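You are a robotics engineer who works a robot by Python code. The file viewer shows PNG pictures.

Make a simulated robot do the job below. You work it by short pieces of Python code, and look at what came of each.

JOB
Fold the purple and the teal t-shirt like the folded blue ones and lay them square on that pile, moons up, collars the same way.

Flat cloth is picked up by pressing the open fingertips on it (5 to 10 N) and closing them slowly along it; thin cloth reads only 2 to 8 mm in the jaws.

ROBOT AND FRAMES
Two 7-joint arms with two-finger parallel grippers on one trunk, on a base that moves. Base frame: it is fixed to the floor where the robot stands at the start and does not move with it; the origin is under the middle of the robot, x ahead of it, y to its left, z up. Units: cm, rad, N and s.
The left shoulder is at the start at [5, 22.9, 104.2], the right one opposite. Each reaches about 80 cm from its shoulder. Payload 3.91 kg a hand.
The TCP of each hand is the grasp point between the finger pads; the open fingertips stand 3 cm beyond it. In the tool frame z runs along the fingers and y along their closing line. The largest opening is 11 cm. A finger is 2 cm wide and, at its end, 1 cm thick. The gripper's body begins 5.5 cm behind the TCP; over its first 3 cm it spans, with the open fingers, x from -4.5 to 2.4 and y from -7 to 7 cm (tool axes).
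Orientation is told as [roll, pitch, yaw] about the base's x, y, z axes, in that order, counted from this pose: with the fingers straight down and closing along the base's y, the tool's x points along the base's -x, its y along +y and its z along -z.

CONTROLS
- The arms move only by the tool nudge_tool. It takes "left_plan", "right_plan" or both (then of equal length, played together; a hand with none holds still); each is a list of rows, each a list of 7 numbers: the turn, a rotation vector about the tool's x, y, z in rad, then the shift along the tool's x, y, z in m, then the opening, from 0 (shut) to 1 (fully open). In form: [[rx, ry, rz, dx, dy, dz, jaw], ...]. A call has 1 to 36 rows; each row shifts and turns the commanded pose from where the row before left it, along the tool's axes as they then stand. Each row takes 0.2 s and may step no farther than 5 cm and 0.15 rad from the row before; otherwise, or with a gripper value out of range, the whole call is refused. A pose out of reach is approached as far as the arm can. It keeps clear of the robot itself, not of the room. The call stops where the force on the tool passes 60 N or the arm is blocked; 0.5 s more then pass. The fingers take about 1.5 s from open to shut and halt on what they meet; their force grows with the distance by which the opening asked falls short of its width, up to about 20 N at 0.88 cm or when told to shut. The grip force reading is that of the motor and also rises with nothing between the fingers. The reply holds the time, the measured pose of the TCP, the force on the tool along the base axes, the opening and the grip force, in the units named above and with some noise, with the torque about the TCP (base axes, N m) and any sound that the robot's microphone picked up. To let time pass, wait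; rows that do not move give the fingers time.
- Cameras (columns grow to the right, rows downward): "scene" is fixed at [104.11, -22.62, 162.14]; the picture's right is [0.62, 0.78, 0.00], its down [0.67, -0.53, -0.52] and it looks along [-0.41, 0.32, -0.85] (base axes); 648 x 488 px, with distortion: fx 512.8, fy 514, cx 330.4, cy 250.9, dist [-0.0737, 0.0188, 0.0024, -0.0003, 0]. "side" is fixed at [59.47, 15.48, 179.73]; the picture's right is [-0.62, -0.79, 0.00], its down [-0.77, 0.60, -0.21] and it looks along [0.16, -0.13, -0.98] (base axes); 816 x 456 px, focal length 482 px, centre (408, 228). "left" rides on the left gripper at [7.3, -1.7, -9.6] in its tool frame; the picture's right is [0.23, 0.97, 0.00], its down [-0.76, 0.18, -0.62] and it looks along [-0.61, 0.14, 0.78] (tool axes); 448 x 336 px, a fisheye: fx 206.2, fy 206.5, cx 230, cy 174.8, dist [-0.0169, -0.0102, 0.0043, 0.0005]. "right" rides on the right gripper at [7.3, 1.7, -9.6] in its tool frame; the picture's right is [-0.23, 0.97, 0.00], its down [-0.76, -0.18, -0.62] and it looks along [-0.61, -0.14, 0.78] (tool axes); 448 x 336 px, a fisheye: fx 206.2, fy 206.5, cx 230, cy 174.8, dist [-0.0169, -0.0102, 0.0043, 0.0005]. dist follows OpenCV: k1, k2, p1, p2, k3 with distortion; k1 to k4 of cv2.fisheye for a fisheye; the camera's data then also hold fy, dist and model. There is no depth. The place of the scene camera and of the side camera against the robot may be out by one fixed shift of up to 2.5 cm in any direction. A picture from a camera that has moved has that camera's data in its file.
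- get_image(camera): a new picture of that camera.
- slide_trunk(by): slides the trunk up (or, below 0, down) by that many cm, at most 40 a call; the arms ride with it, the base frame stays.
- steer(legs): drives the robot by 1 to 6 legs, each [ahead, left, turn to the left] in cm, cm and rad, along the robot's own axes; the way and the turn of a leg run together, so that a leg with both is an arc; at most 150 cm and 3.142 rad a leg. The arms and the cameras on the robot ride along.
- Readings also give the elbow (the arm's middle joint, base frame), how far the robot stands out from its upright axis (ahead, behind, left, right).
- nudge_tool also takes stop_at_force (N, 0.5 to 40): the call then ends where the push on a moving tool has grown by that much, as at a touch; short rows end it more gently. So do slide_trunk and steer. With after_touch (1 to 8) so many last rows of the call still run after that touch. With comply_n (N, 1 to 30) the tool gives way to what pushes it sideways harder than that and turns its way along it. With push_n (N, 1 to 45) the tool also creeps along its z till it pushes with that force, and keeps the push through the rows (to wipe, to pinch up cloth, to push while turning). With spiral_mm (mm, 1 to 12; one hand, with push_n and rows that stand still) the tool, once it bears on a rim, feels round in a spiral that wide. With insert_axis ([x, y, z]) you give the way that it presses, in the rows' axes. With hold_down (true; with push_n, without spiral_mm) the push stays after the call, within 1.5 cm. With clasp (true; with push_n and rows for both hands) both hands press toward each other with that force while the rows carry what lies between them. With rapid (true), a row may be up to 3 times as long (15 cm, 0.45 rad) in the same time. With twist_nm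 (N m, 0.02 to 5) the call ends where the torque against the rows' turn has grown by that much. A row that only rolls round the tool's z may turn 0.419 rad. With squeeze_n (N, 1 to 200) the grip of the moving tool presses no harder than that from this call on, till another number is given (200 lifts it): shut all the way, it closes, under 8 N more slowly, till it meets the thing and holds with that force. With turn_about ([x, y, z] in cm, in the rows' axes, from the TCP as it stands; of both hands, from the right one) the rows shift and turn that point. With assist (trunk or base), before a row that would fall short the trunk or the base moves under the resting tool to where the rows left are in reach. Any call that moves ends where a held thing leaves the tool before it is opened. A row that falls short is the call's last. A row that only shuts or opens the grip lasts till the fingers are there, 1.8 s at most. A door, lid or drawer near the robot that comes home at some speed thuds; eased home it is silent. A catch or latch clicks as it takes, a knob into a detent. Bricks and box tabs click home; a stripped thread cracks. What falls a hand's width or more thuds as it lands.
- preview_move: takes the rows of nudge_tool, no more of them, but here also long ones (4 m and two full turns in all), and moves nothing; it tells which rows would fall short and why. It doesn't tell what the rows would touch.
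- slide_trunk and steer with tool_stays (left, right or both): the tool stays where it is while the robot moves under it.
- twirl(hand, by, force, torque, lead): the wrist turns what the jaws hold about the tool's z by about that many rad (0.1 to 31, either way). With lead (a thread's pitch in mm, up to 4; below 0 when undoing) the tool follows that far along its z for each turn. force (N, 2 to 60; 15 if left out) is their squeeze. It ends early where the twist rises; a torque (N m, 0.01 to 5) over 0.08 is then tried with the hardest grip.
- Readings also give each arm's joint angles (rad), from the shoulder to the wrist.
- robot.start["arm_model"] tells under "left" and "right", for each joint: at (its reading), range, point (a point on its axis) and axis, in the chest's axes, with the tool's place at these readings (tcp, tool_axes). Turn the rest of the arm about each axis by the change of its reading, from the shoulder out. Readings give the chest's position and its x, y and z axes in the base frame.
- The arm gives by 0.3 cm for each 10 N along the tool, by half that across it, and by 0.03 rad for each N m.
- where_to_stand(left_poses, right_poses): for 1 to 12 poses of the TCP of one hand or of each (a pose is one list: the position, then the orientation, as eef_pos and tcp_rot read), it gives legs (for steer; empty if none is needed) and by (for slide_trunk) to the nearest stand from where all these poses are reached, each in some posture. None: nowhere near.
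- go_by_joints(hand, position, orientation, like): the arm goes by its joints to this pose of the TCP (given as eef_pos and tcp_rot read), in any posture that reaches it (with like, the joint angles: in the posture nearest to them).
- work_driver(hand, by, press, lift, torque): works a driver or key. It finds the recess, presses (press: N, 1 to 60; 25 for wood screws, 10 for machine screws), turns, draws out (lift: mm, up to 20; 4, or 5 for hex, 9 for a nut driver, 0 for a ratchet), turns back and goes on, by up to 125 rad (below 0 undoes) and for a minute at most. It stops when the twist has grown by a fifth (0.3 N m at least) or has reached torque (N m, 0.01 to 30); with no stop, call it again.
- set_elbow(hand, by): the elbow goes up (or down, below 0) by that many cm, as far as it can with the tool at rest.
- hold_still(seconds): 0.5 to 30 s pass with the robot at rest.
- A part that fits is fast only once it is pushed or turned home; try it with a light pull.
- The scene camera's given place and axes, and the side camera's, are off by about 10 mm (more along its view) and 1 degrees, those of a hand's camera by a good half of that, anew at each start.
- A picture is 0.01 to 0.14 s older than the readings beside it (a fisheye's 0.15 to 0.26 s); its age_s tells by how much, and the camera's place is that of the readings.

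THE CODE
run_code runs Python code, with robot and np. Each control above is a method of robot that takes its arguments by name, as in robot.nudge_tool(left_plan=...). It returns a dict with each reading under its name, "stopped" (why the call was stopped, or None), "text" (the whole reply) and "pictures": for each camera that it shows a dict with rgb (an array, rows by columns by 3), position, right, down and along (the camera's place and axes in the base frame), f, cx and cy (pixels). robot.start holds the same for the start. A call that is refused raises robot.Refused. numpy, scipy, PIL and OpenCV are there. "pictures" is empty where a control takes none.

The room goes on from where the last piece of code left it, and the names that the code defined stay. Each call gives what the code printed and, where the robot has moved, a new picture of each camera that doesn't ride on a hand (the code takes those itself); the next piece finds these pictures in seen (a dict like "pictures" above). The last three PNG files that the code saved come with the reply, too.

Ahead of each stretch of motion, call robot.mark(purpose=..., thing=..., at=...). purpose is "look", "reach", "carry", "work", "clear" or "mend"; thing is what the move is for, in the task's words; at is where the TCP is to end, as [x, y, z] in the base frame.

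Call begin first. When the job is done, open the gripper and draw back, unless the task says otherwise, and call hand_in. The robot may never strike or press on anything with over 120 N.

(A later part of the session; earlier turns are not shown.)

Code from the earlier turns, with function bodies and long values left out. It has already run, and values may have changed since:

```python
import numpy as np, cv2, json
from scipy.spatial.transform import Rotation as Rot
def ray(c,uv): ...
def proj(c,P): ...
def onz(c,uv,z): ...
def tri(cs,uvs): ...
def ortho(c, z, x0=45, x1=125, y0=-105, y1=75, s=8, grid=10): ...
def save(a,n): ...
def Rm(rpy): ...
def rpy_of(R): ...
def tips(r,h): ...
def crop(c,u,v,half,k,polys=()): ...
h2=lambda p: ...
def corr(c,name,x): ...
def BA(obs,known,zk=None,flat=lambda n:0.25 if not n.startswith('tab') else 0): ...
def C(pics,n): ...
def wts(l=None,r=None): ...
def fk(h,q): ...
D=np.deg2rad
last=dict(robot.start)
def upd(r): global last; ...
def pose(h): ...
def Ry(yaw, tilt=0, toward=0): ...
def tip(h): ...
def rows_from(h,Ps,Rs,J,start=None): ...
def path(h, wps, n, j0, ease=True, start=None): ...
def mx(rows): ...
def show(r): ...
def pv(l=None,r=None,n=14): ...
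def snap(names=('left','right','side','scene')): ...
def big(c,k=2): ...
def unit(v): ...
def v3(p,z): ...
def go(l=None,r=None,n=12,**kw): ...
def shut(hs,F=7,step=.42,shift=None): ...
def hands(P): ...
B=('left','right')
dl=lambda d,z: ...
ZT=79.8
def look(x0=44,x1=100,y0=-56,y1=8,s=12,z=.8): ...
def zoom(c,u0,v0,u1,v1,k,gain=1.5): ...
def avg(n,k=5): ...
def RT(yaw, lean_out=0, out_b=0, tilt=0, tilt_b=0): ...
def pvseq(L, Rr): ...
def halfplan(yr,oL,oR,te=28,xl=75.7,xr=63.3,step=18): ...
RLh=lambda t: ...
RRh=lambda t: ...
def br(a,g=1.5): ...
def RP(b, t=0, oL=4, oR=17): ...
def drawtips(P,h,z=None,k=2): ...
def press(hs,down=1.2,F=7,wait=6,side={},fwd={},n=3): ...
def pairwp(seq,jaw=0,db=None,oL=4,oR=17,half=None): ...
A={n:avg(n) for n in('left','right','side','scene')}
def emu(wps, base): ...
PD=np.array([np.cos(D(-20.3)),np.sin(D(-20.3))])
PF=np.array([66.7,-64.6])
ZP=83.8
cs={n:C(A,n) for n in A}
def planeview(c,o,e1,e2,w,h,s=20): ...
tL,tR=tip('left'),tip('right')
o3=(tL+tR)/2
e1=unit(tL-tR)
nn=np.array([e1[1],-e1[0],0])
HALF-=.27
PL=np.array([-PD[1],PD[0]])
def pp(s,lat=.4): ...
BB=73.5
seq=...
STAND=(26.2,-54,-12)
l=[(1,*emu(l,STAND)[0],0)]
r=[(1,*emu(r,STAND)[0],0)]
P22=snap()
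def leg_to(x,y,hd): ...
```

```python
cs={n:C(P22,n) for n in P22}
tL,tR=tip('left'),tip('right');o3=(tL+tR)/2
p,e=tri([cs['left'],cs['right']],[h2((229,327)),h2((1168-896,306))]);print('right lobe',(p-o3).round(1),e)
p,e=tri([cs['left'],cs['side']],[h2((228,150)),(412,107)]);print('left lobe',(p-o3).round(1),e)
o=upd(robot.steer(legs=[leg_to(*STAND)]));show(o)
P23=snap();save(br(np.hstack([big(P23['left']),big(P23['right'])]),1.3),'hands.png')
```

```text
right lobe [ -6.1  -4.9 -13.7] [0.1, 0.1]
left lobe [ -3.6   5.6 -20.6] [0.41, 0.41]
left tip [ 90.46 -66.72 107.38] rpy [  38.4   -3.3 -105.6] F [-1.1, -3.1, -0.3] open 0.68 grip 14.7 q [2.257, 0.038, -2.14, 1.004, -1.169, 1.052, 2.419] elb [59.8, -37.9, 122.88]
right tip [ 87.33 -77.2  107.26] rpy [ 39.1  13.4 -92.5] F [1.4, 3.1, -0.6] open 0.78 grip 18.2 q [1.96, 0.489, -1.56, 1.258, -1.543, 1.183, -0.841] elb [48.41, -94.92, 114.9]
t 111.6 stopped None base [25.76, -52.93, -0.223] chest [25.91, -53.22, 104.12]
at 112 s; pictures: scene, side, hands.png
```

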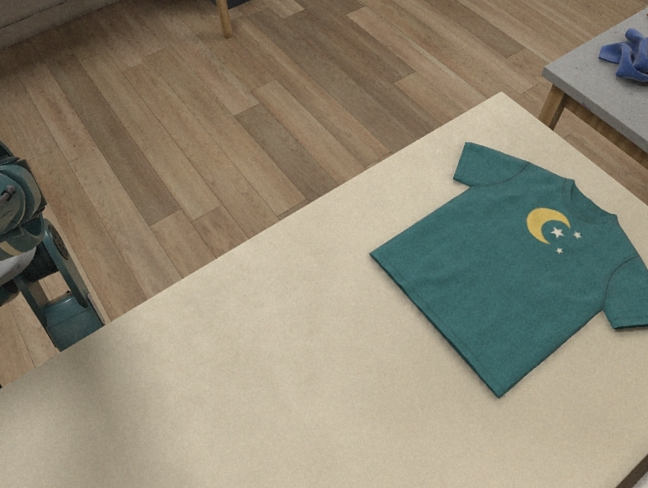

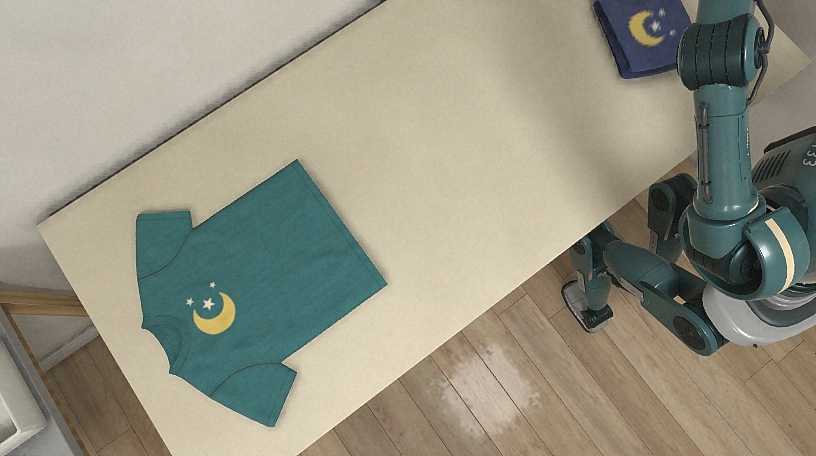

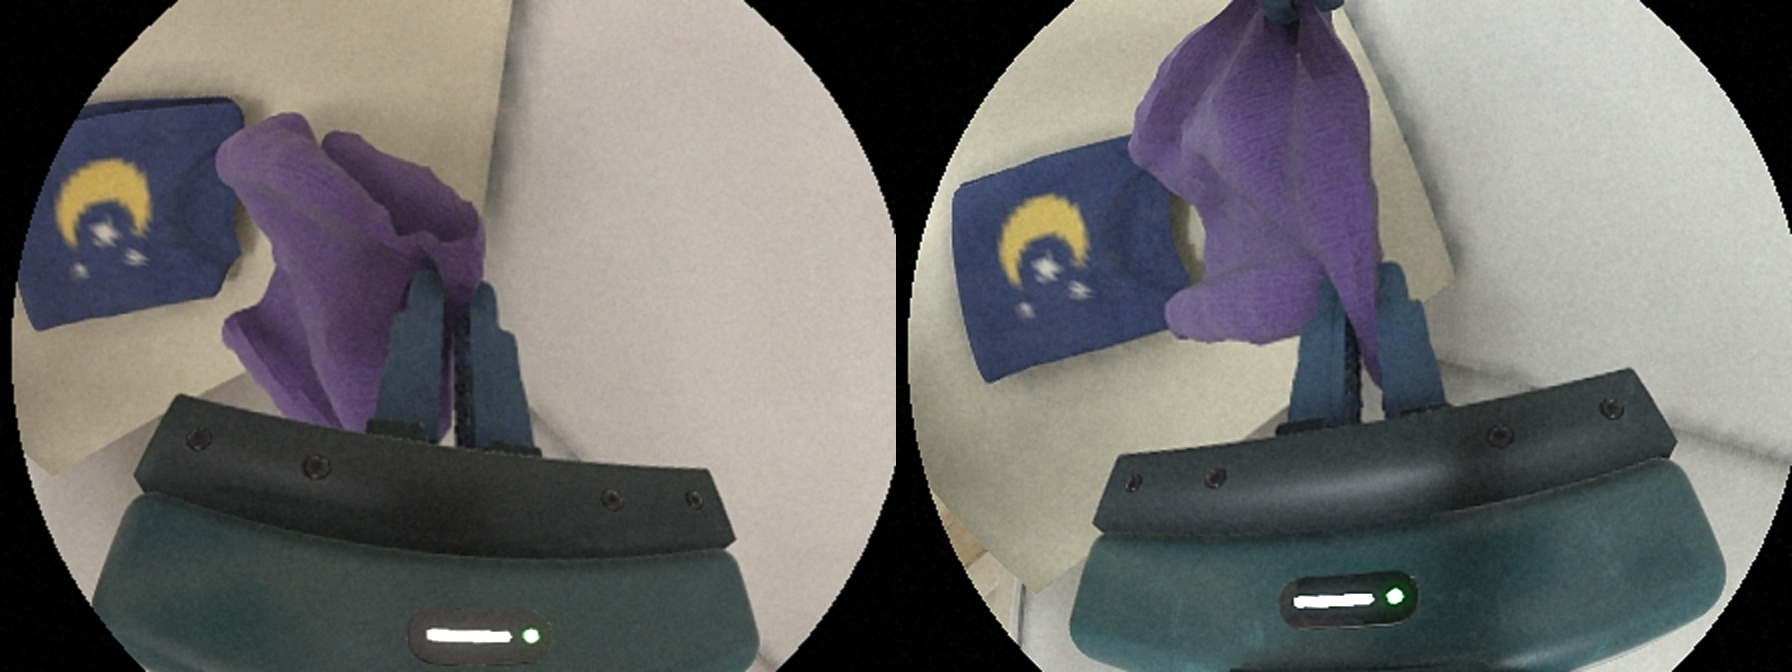

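```python
A={n:avg(n) for n in('left','right','side')};cs={n:C(A,n) for n in A}
def pileview(c,z,s=20,g=1.4,grid=True):
    # pile frame: up = collar direction, origin = middle of the pile's folded edge
    a=np.arange(28,-6,-1/s);b=np.arange(14,-14,-1/s);Aq,Bq=np.meshgrid(a,b,indexing='ij')
    Pq=PF+Aq.reshape(-1,1)*PD+Bq.reshape(-1,1)*PL
    uv=proj(c,np.c_[Pq,np.full(len(Pq),z)]).astype(np.float32)
    im=np.ascontiguousarray(br(cv2.remap(c['rgb'],uv[:,0].reshape(Aq.shape),uv[:,1].reshape(Aq.shape),cv2.INTER_CUBIC),g));ov=im.copy()
    for k in range(-5,28,5): cv2.line(ov,(0,(28-k)*s),(im.shape[1],(28-k)*s),(255,255,255),1)
    for k in range(-10,14,5): cv2.line(ov,((14-k)*s,0),((14-k)*s,im.shape[0]),(255,255,255),1)
    im=cv2.addWeighted(im,.7,ov,.3,0)
    for k in range(-5,28,5): cv2.putText(im,str(k),(2,(28-k)*s),0,.45,(255,0,0),1)
    for k in range(-10,14,5): cv2.putText(im,str(k),((14-k)*s,12),0,.45,(255,0,0),1)
    q=np.array([[14-8.7,28],[14+8.7,28],[14+8.7,28-20],[14+5,28-21.3],[14-5,28-21.3],[14-8.7,28-20]])*s
    cv2.polylines(im,[q.astype(np.int32)],True,(0,255,0),1)
    return im
save(np.hstack([pileview(cs[n],83.5,18) for n in('left','right','side')]),'o.png')
def pf(p): return np.array([(p[:2]-PF)@PD,(p[:2]-PF)@PL,p[2]]).round(1)
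for nm,a,b in(('star',(105,233),(1048,269)),('NR',(37,330),(988,382)),('collarR',(240,254),(1193,283))):
    p,e=tri([cs['left'],cs['right']],[h2(a),h2((b[0]-896,b[1]))]);print(nm,p.round(1),pf(p),e)
```

```text
star [ 75.5 -68.4  85.9] [ 9.6 -0.5 85.9] [0.06, 0.06]
NR [ 65.8 -72.2  86.1] [ 1.8 -7.5 86.1] [0.09, 0.09]
collarR [ 85.1 -76.4  84.8] [21.4 -4.7 84.8] [0.16, 0.16]
at 113 s; pictures: o.png
```

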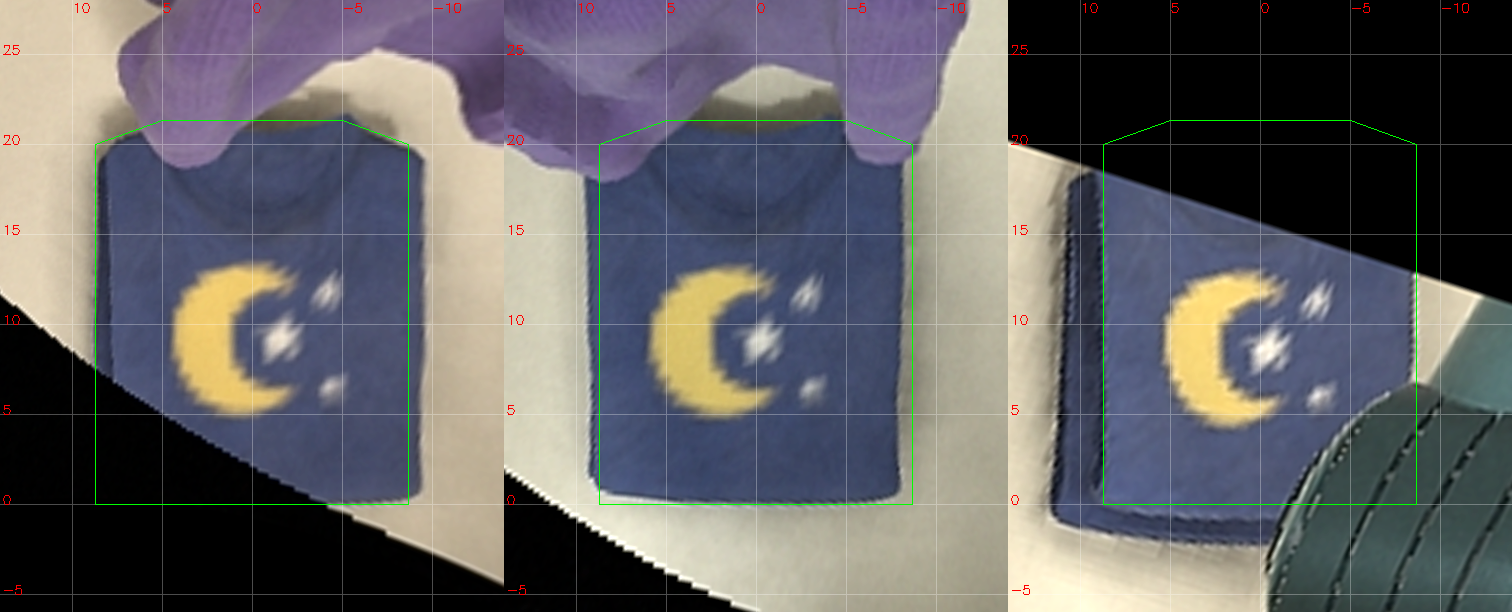

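```python
HALF-=.12
l,r=pairwp([(.17,pp(27.3),ZP+19,BB,40),(.3,pp(26),ZP+15.8,BB,40),(.5,pp(20),ZP+12.3,BB,40),(.75,pp(12.5),ZP+8,BB,38),(1,pp(5.5),ZP+4.6,BB,35)])
o=go(l,r,n=24)
def lookpile(z=85.3,names=('left','right','side')):
    P={n:avg(n,3) for n in names};save(br(np.hstack([big(P['left']),big(P['right'])]),1.3),'hands.png')
    save(np.hstack([pileview(C(P,n),z,18) for n in names]),'o.png');return P
P24=lookpile()
```

```text
left tip [ 73.5  -60.97  88.39] rpy [  35.4   -3.3 -105.5] F [-0.1, -0.8, -0.3] open 0.68 grip 14.8 q [1.398, 0.422, -1.321, 2.03, -2.255, 1.688, 3.011] elb [66.2, -27.7, 99.6]
right tip [ 70.46 -71.31  88.38] rpy [ 36.3  13.9 -93.3] F [0.6, 0.5, -0.3] open 0.78 grip 18.6 q [1.775, 0.775, -1.742, 2.187, -2.054, 1.093, -0.086] elb [43.81, -101.6, 108.6]
t 118.1 stopped None base [25.76, -52.94, -0.223] chest [25.91, -53.26, 104.11]
at 118 s; pictures: scene, side, hands.png, o.png
```

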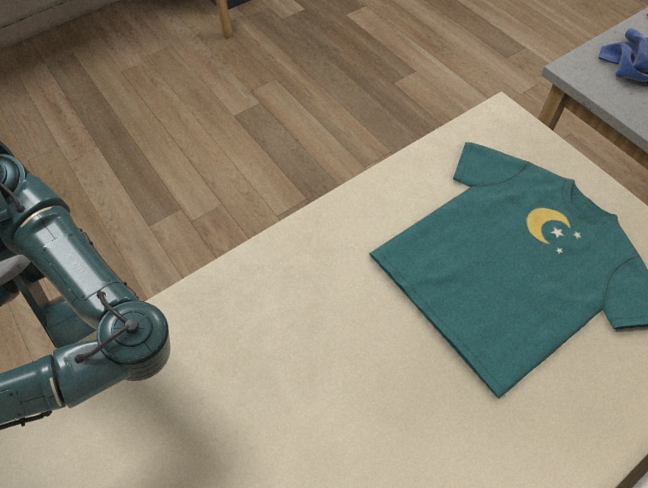

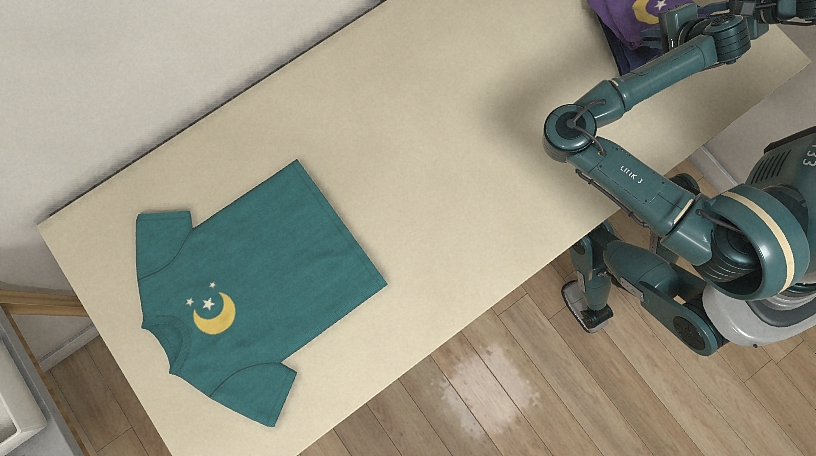

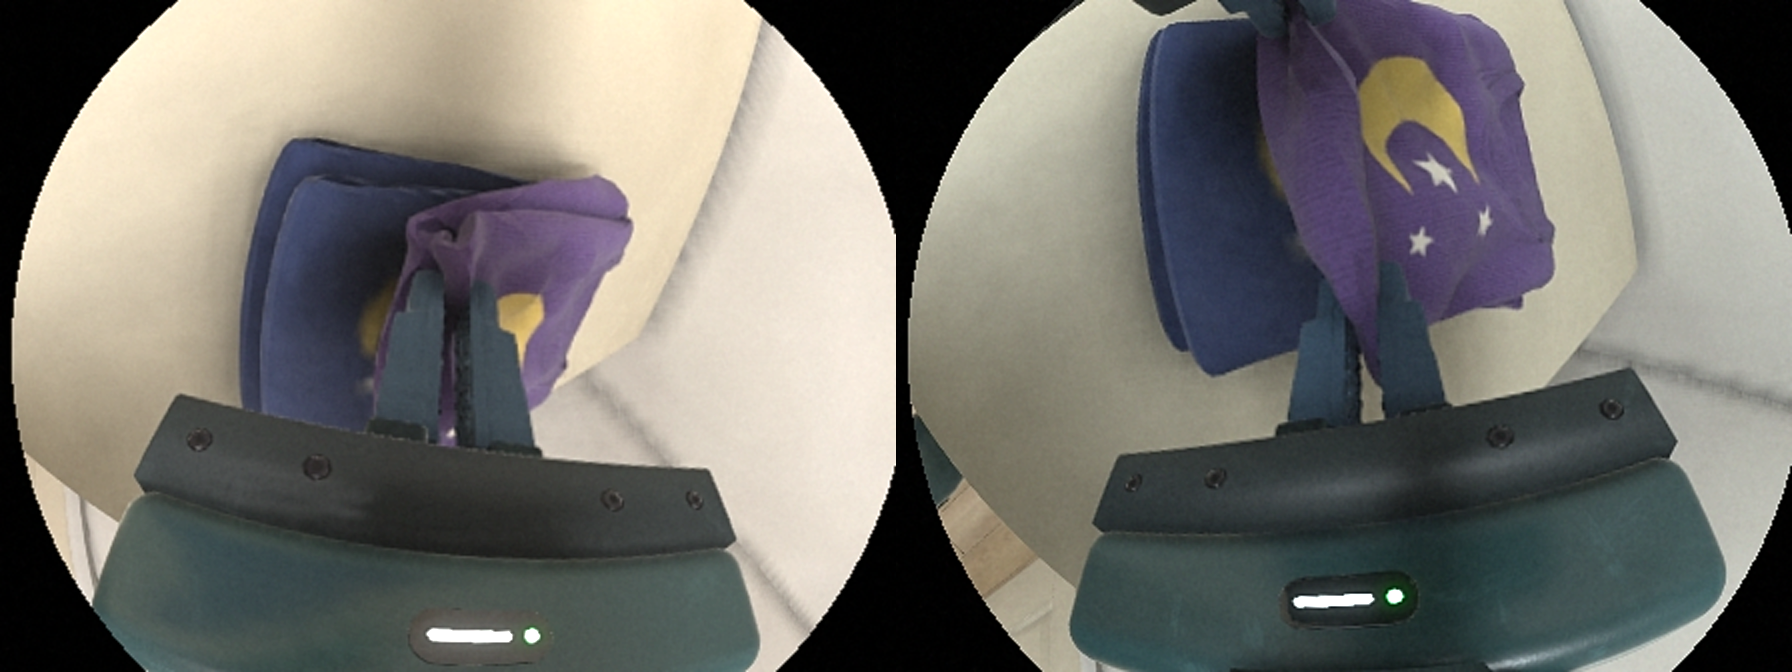

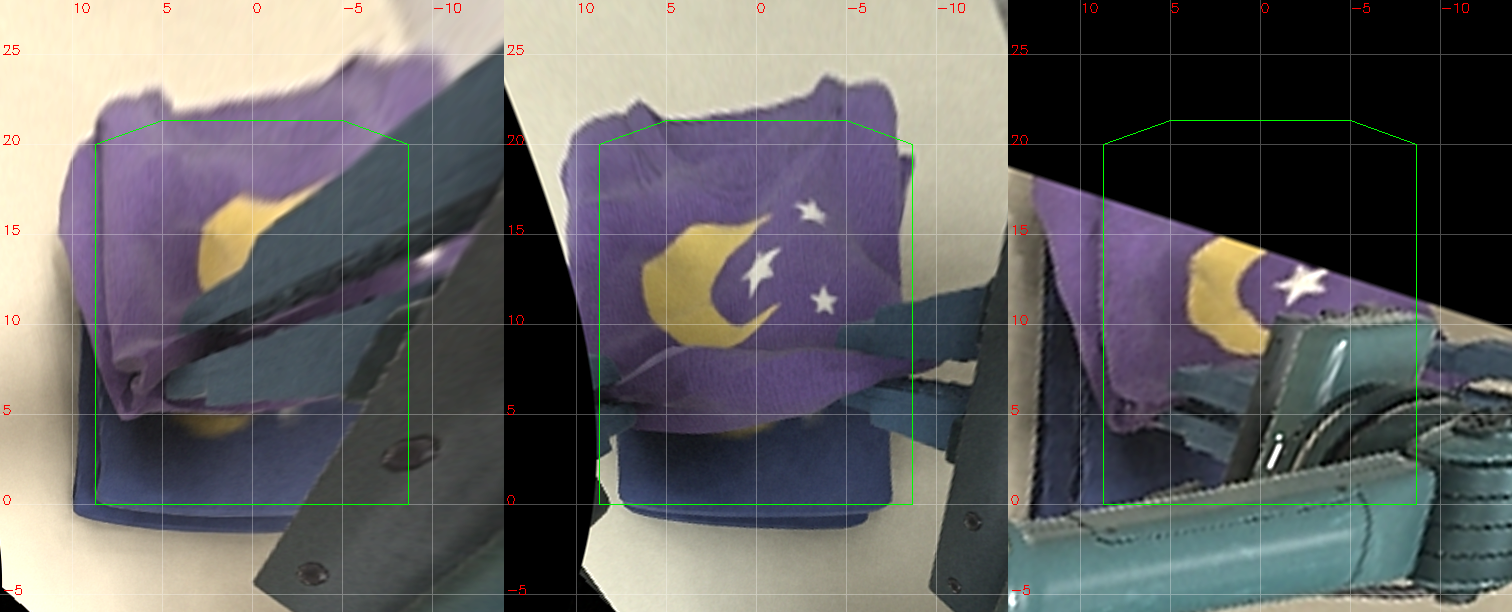

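```python
l,r=pairwp([(.55,pp(3.7,.3),ZP+3.8,70.3,33),(1,pp(2.4,.3),ZP+3.0,68.5,31)])
o=go(l,r,n=7)
P25=lookpile(85.8)
```

```text
left tip [ 71.05 -60.21  86.82] rpy [  30.6   -3.6 -109.9] F [0.0, -0.5, 0.5] open 0.68 grip 14.8 q [1.365, 0.461, -1.306, 2.082, -2.176, 1.669, 2.958] elb [65.89, -26.5, 98.81]
right tip [ 67.07 -70.16  86.83] rpy [ 32.2  14.5 -98.9] F [0.7, 0.2, -0.5] open 0.78 grip 18.0 q [1.754, 0.747, -1.735, 2.272, -2.063, 1.192, 0.093] elb [44.61, -101.01, 108.2]
t 120.1 stopped None base [25.76, -52.95, -0.223] chest [25.89, -53.27, 104.11]
at 120 s; pictures: scene, side, hands.png, o.png
```

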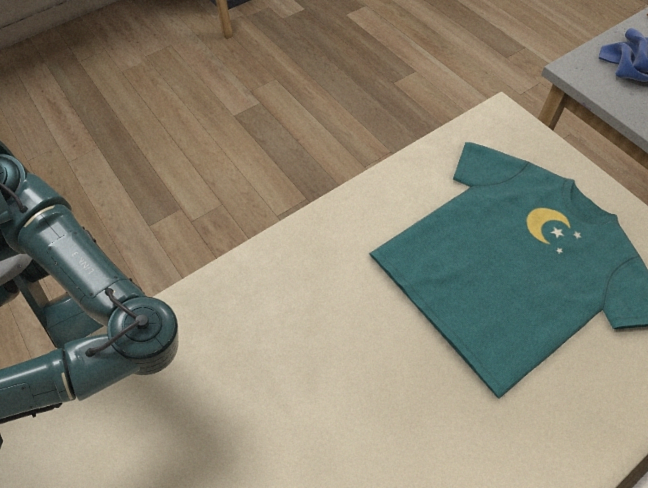

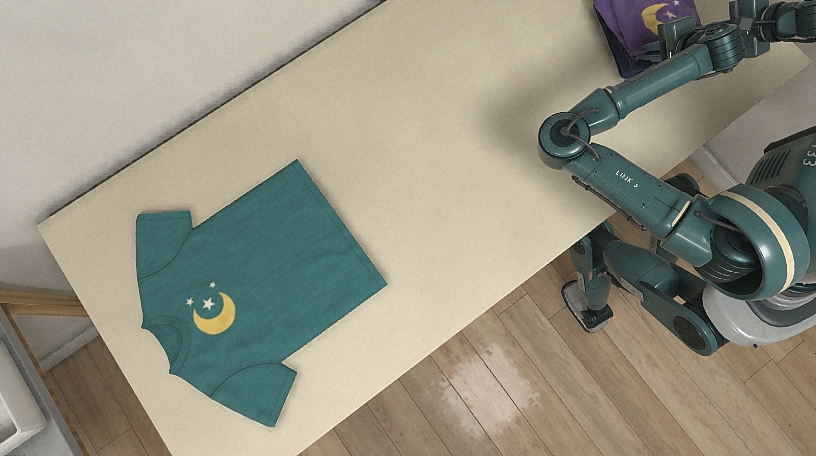

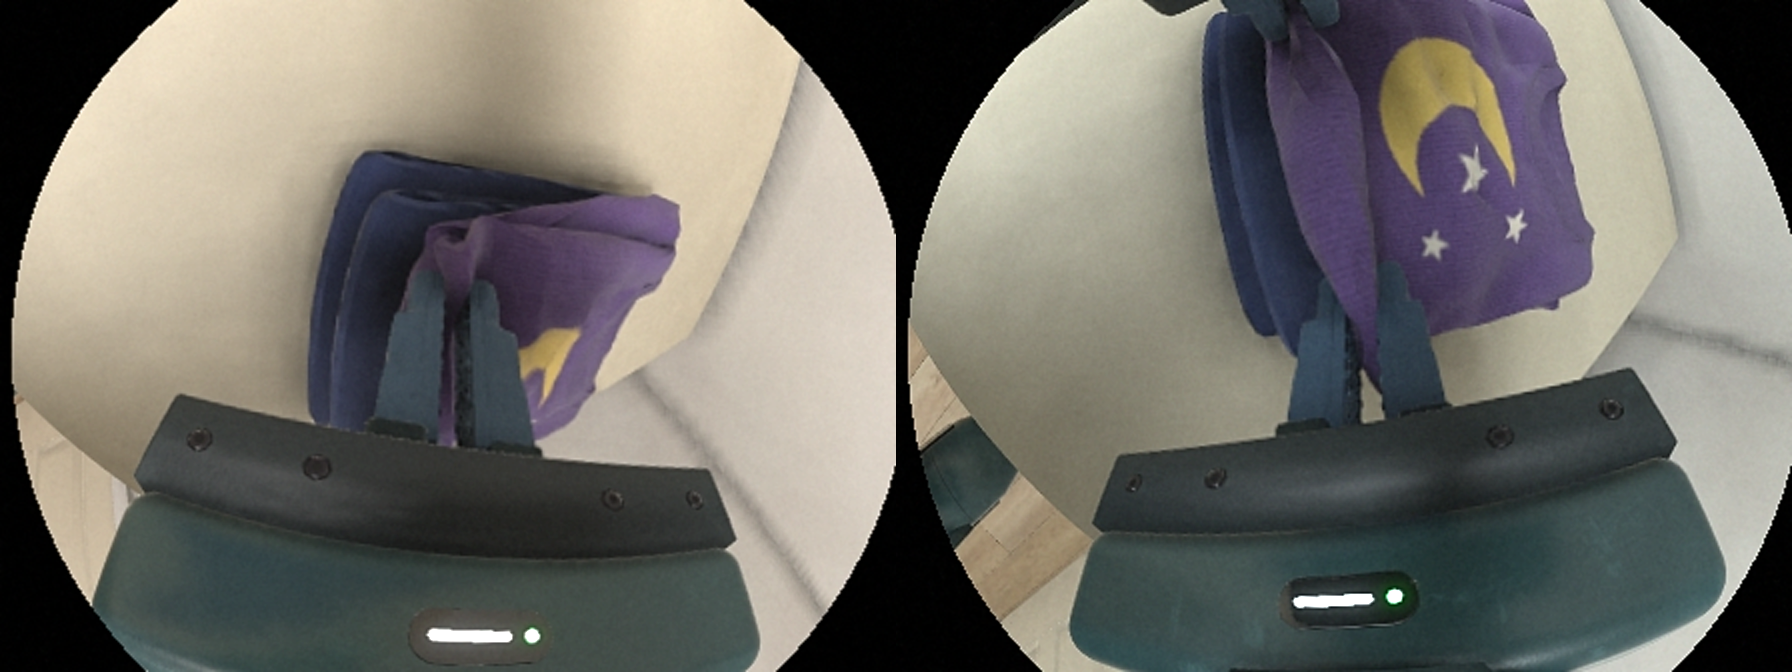

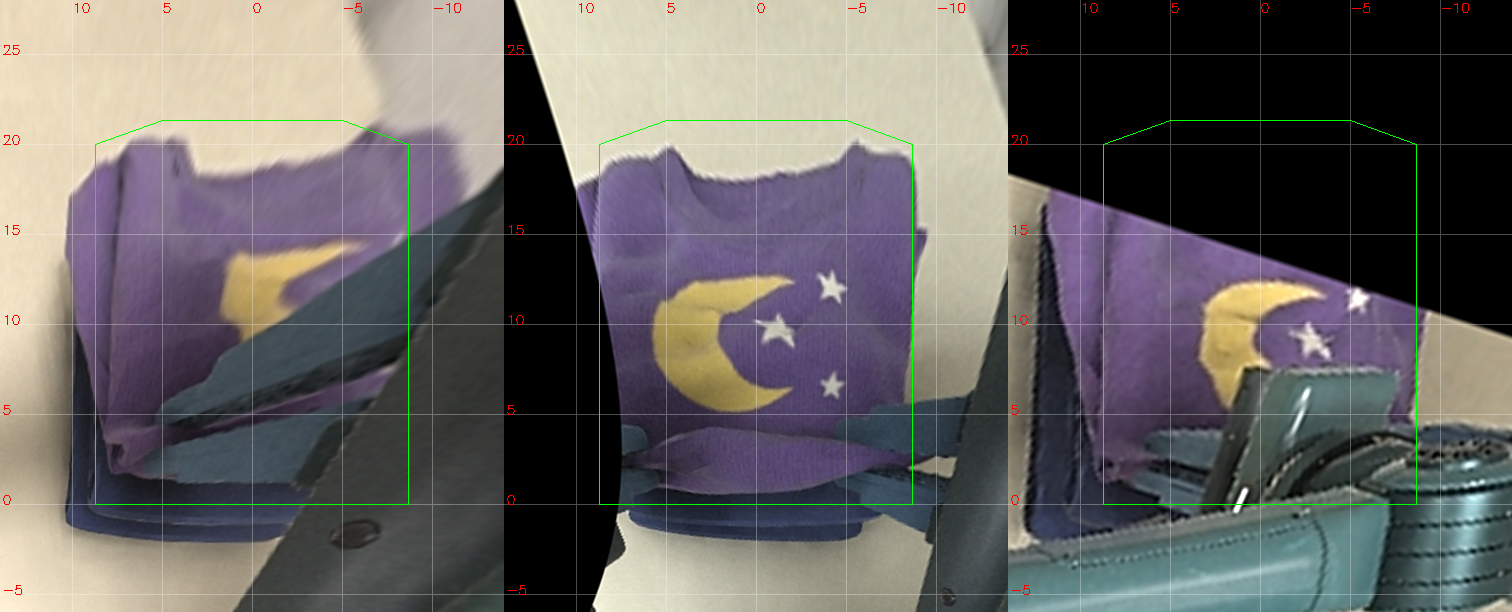

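```python
robot.mark(purpose="clear",thing="folded purple t-shirt on the pile",at=[66,-64,101])
l,r=pairwp([(.3,pp(2.1,.3),ZP+3.1,68.5,31,.3),(.55,pp(.2,.3),ZP+5.8,68.5,25,.36),(1,pp(0,.3),ZP+14,68.5,10,.36)])
o=go(l,r,n=12,ease=False)
P26=lookpile(86.0)
```

```text
left tip [ 68.68 -59.33  97.83] rpy [  10.1   -3.6 -109. ] F [0.2, -0.2, -0.2] open 3.81 grip 0.1 q [1.744, 0.4, -1.279, 1.778, -1.491, 1.777, 2.866] elb [66.09, -28.29, 109.82]
right tip [ 64.88 -69.26  97.86] rpy [  10.3   16.7 -105.1] F [0.0, 0.1, 0.0] open 3.84 grip 0.1 q [1.943, 0.696, -1.517, 1.983, -1.307, 1.4, -0.18] elb [44.4, -99.71, 113.39]
t 123.3 stopped None base [25.76, -52.94, -0.223] chest [25.89, -53.25, 104.19]
at 123 s; pictures: scene, side, hands.png, o.png
```

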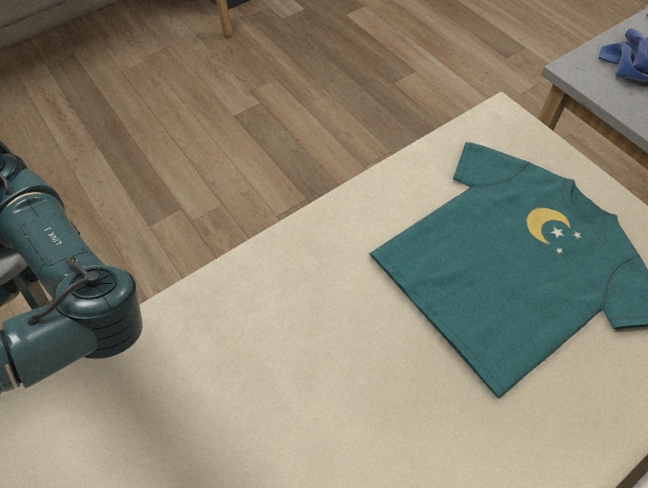

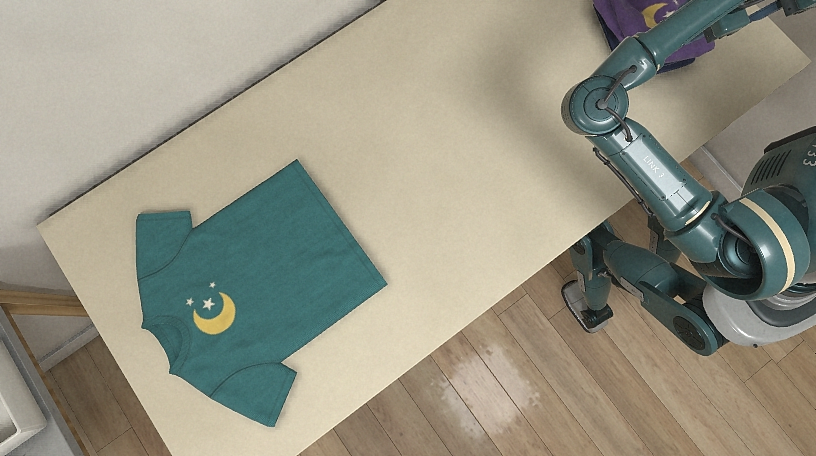

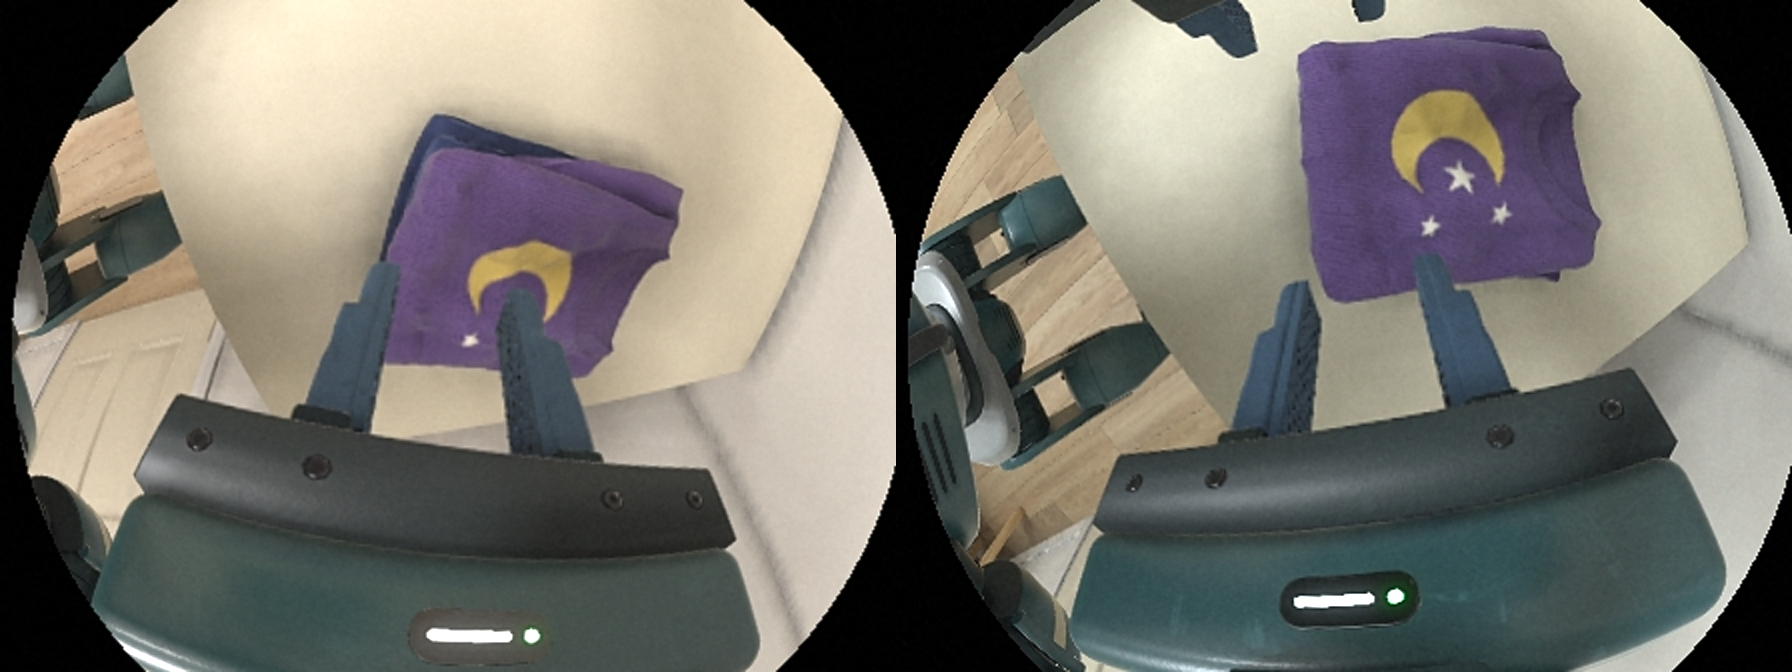

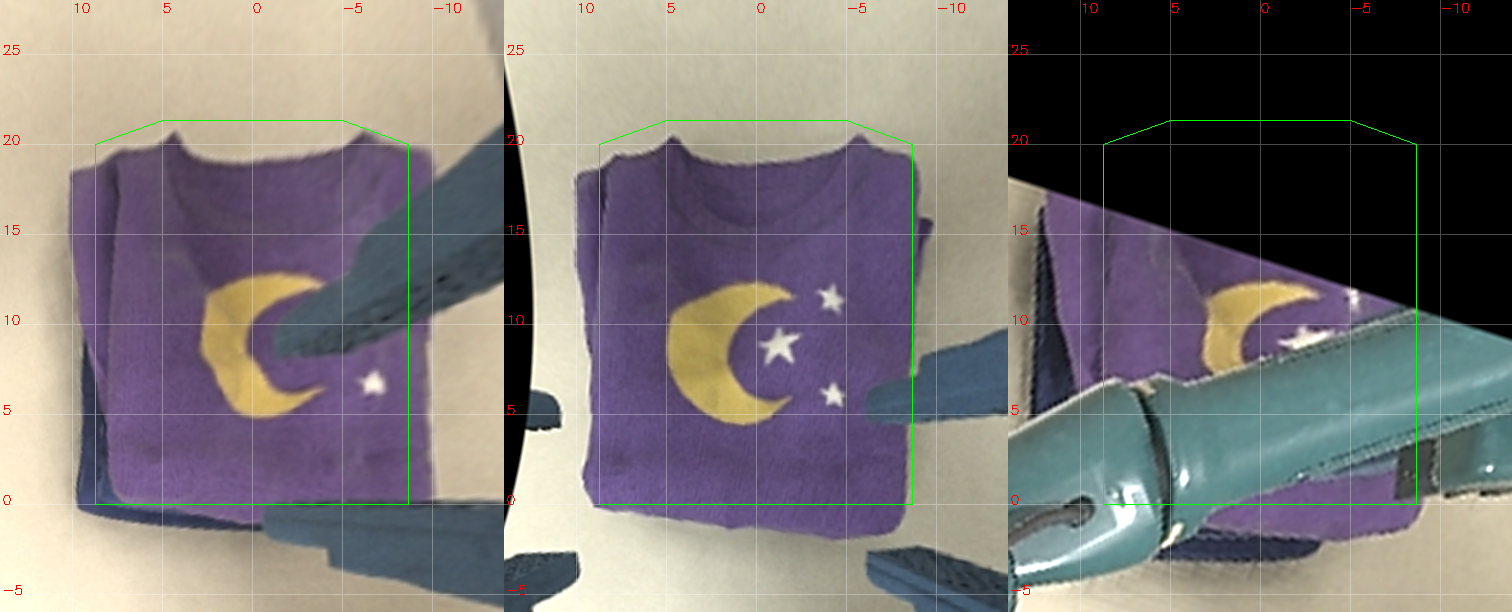

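```python
def emu(wps,base,dz=0):
    bx,by,bh=base;cx,cy,_=last['chest position'];ch=last['robot x, y, heading'][2]
    Q=Rot.from_euler('z',ch-D(bh)).as_matrix()
    return [(Q@(np.array(w[1])-[bx,by,dz])+[cx,cy,0],Q@w[2]) for w in wps]
A={n:avg(n) for n in('side','scene')}
save(np.hstack([ortho(C(A,n),ZT+.3,46,116,4,68,12,5) for n in('side','scene')]),'o.png')
def RS(yaw,roll=0,pitch=0):
    # fingers lean by roll toward +y, then by pitch toward +x
    return Rot.from_rotvec([0,-D(pitch),0]).as_matrix()@Rot.from_rotvec([D(roll),0,0]).as_matrix()@Ry(yaw)
yL,yR=45.3,15.5
def lift(pt): 
    l=[(0,[62,35,97],Ry(190)),(0,[62.6,yL,ZT],Ry(119.7)),(0,[56,yL,ZT+15],RS(105,12,5)),(0,[50,yL,ZT+35],RS(92,25,pt*.7)),(0,[46.5,yL,ZT+50],RS(88,28,pt)),(0,[46.5,yL,ZT+33],RS(88,28,pt*.6))]
    r=[(0,[62,18,97],Ry(-92)),(0,[69.2,yR,ZT],Ry(-92)),(0,[60,yR,ZT+9],RS(-92,0,5)),(0,[51,yR,ZT+27],RS(-92,0,pt*.7)),(0,[45.5,yR,ZT+42],RS(-92,0,pt)),(0,[45.5,yR,ZT+25],RS(-92,0,pt*.6))]
    return l,r
for bx,dz,pt in((17,0,30),(14,0,35),(10,0,45),(17,15,15),(17,12,20),(19,18,10),(21,20,0)):
    l,r=lift(pt);print(bx,dz,pt,pvseq(emu(l,(bx,30,-2),dz),emu(r,(bx,30,-2),dz))[:330])
```

```text
17 0 30 left hand would fall short: row 5, 6 (row 5: joint 1, 6 at its end (1 is at the shoulder); short by 7.4 cm and 0.07 rad; another posture of the arm reaches the last pose; with assist the robot looks for a place from which the rows are in reach)
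14 0 35 left hand would fall short: row 5, 6 (row 5: joint 1, 6 at its end (1 is at the shoulder); short by 4.0 cm and 0.035 rad; another posture of the arm reaches the last pose; with assist the robot looks for a place from which the rows are in reach)
10 0 45 every row is in reach
17 15 15 every row is in reach
17 12 20 every row is in reach
19 18 10 right hand would fall short: row 6 (row 6: joint 4 at its end (1 is at the shoulder); short by 2.2 cm and 0.0 rad; the last pose is in reach with the trunk moved by -5.0 cm; with assist the robot looks for a place from which the rows are in reach)
21 20 0 right hand would fall short: row 6 (row 6: joint 4 at its end (1 is at the shoulder); short by 2.2 cm and 0.0 rad; the last pose is in reach with the trunk moved by -5.0 cm; with assist the robot looks for a place from which the rows are in reach)
at 123 s; pictures: scene, side, o.png
```

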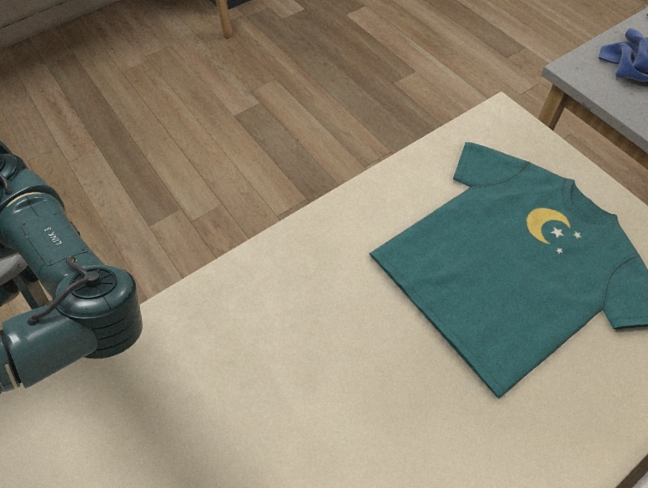

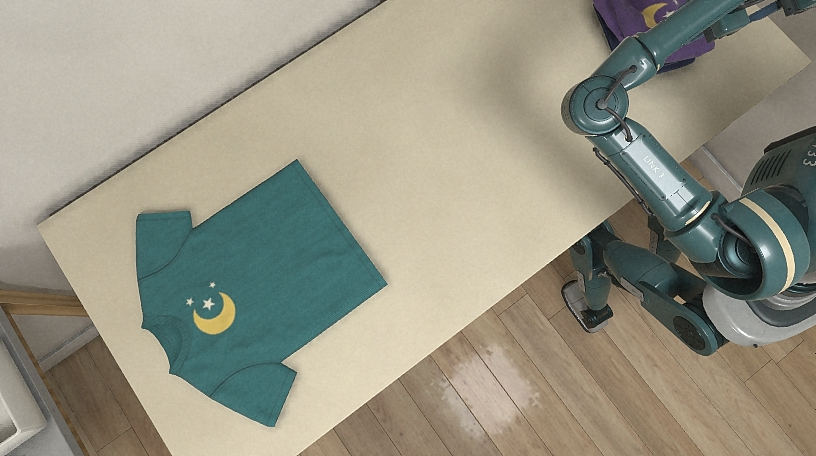

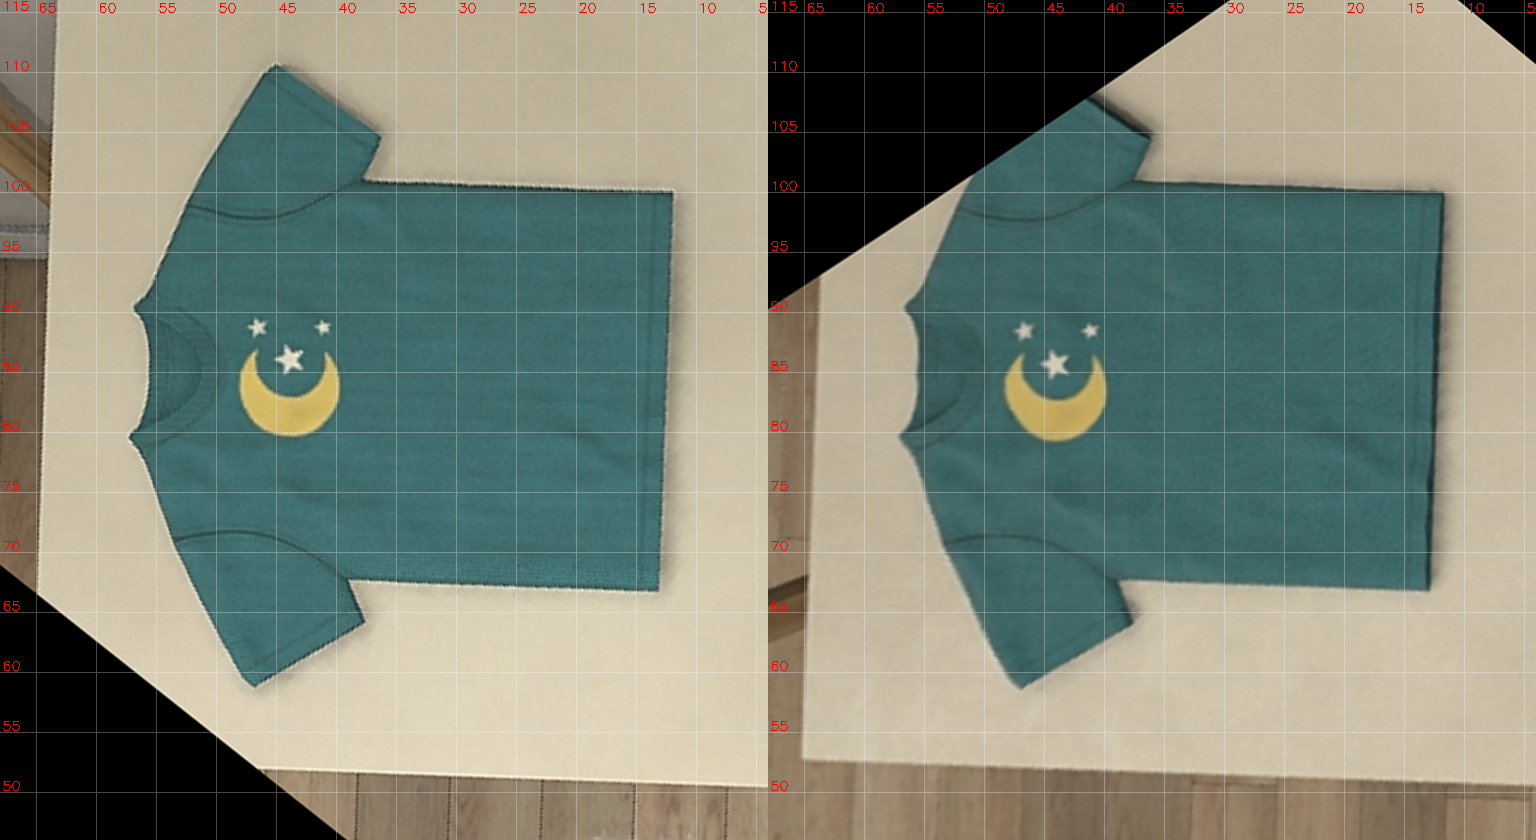

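```python
a,b=np.array([58.7,47.0]),np.array([64.1,37.7])
c=unit(b-a);nin=np.array([-c[1],c[0]])
gL=a+(b-a)*.30+nin*2.45
U=np.array([.9993,-.0368]);V=np.array([.0368,.9993])
gR=np.array([66.9,13.2])+U*2.2+V*2.2
yawL=np.rad2deg(np.arctan2(nin[1],nin[0]))+90
print(gL,gR,yawL)
robot.mark(purpose="reach",thing="teal t-shirt, near sleeve and hem corner",at=[float(gL[0]),float(gL[1]),83])
o=upd(robot.steer(legs=[leg_to(17,30.3,-2)]));show(o)
l=[(.3,[63,39.5,ZT+15],Ry(220),.34),(.7,v3(gL+[.3,-.5],ZT+8),Ry(155),.33),(1,v3(gL,ZT+2.3),Ry(yawL),3.5/11)]
r=[(.3,[64,16.5,ZT+15],Ry(-93,6,88),.33),(.7,v3(gR+[-.8,0],ZT+7.5),Ry(-92),.3),(1,v3(gR,ZT+2.1),Ry(-92.1),3.1/11)]
o=go(l,r,n=20)
P27=snap()
save(br(np.hstack([drawtips(P27,'left',ZT+.3),drawtips(P27,'right',ZT+.3)]),1.3),'hands.png')
```

```text
[62.43873292 45.44023202] [69.17942 15.3175 ] 120.1413855520753
left tip [60.44 31.45 97.81] rpy [ 10.2  -3.6 -98.5] F [0.0, -0.1, -0.3] open 3.81 grip 0.0 q [1.742, 0.4, -1.278, 1.778, -1.492, 1.777, 2.866] elb [52.19, 61.5, 109.69]
right tip [58.5  21.   97.82] rpy [ 10.4  16.7 -94.5] F [0.1, 0.0, 0.0] open 3.84 grip 0.2 q [1.943, 0.698, -1.517, 1.983, -1.309, 1.398, -0.18] elb [43.98, -12.71, 113.39]
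t 130.9 stopped None base [17.1, 29.66, -0.039] chest [17.23, 29.59, 104.18]
left tip [62.39 45.41 82.09] rpy [1.000e-01 1.000e-01 1.203e+02] F [0.2, -0.2, 0.0] open 3.53 grip 0.0 q [1.531, 0.771, -1.527, 1.852, -1.593, 1.592, 0.075] elb [47.5, 71.61, 103.5]
right tip [69.21 15.35 81.87] rpy [ -0.2   0.  -92. ] F [0.1, -0.1, 0.0] open 3.22 grip 0.2 q [1.667, 0.473, -1.733, 1.428, -1.468, 1.47, -0.63] elb [49.3, -6.89, 106.81]
t 136.8 stopped None base [17.09, 29.67, -0.039] chest [17.26, 29.58, 104.37]
at 137 s; pictures: scene, side, hands.png
```

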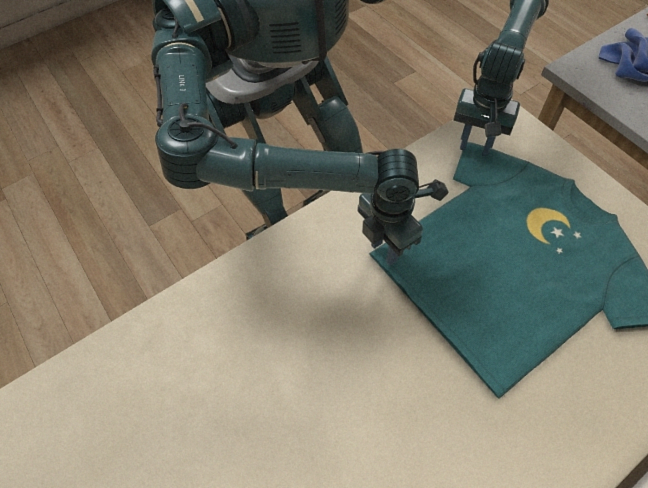

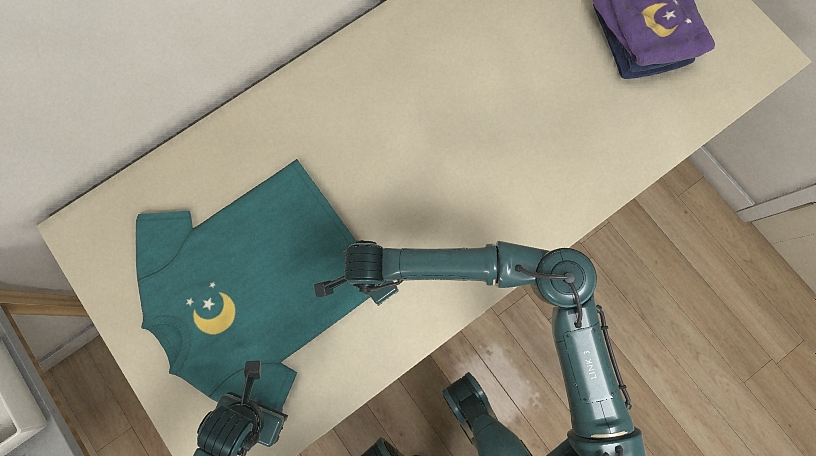

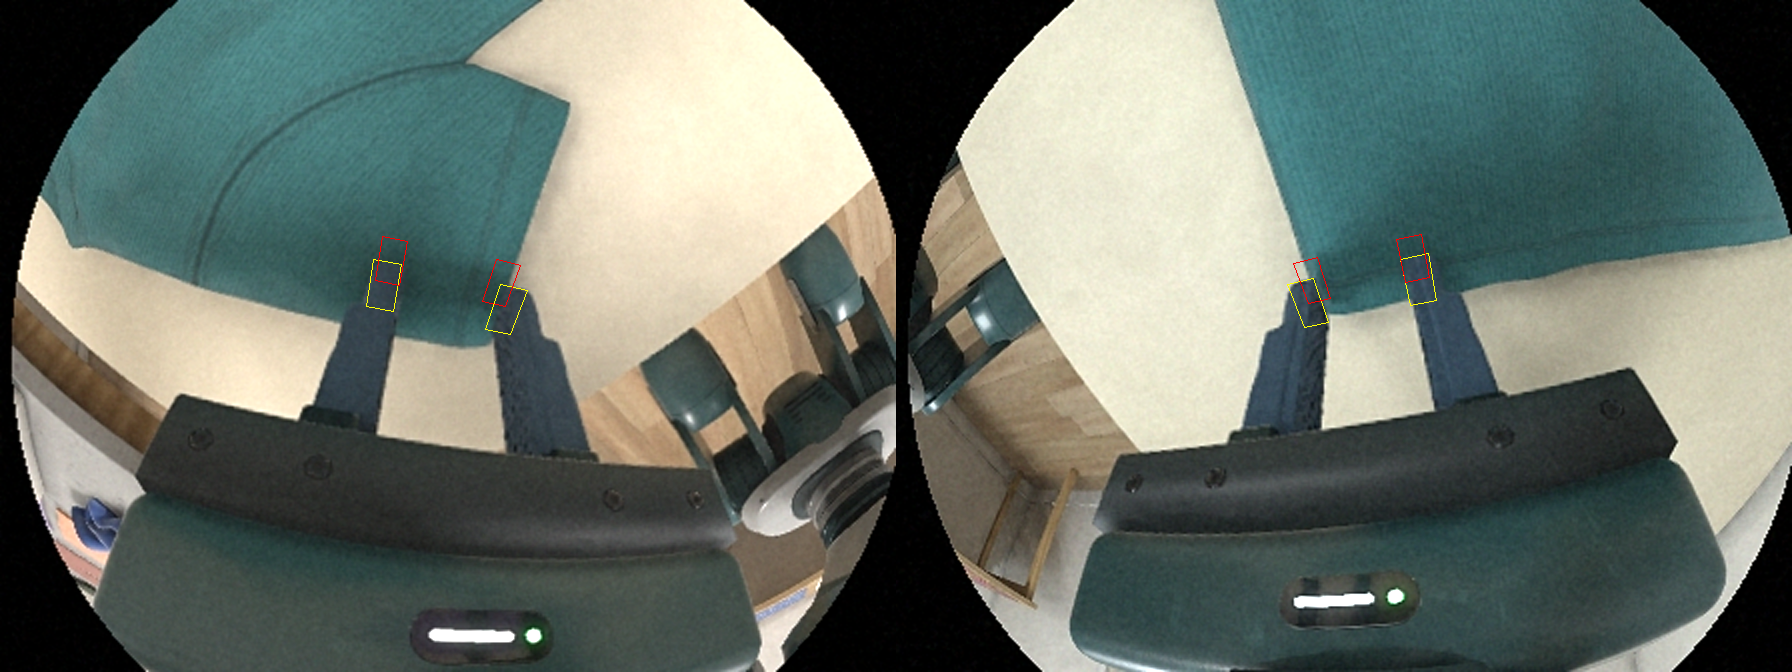

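```python
o=press(B,down=1.25,fwd={'right':.35},side={'right':.1},wait=5)
if all(abs(last[h+'_wrist_force'][2])>3.5 for h in B):
    o=shut(B,step=.5)
P28=snap(B);save(br(np.hstack([big(P28['left']),big(P28['right'])]),1.3),'hands.png')
tL,tR=tip('left'),tip('right');d=tR-tL;print('across',d[:2]@U,'along',d[:2]@V,np.linalg.norm(d))
```

```text
left tip [62.38 45.35 80.3 ] rpy [  0.    0.2 120.3] F [-0.2, 0.5, 6.8] open 3.53 grip 0.2 q [1.496, 0.768, -1.543, 1.848, -1.628, 1.559, 0.073] elb [47.5, 71.5, 102.57]
right tip [69.44 15.66 80.05] rpy [  0.4   0.  -92.2] F [1.0, -1.0, 7.0] open 2.98 grip 1.2 q [1.635, 0.463, -1.744, 1.419, -1.496, 1.433, -0.623] elb [49.5, -6.61, 105.79]
t 138.6 stopped None base [17.09, 29.67, -0.039] chest [17.17, 29.6, 104.35]
left tip [62.41 45.34 80.29] rpy [-1.000e-01  2.000e-01  1.201e+02] F [-0.6, 0.7, 7.7] open 0.62 grip 2.5 q [1.494, 0.768, -1.541, 1.848, -1.632, 1.56, 0.072] elb [47.5, 71.5, 102.57]
right tip [69.44 15.72 80.07] rpy [  0.3   0.2 -91.9] F [0.6, 0.3, 6.8] open 0.43 grip 20.3 q [1.634, 0.463, -1.742, 1.417, -1.494, 1.433, -0.628] elb [49.5, -6.61, 105.79]
t 146.6 stopped None base [17.09, 29.67, -0.039] chest [17.17, 29.61, 104.35]
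across 8.110564176442104 along -29.337451117253035 30.43940897145403
at 147 s; pictures: scene, side, hands.png
```

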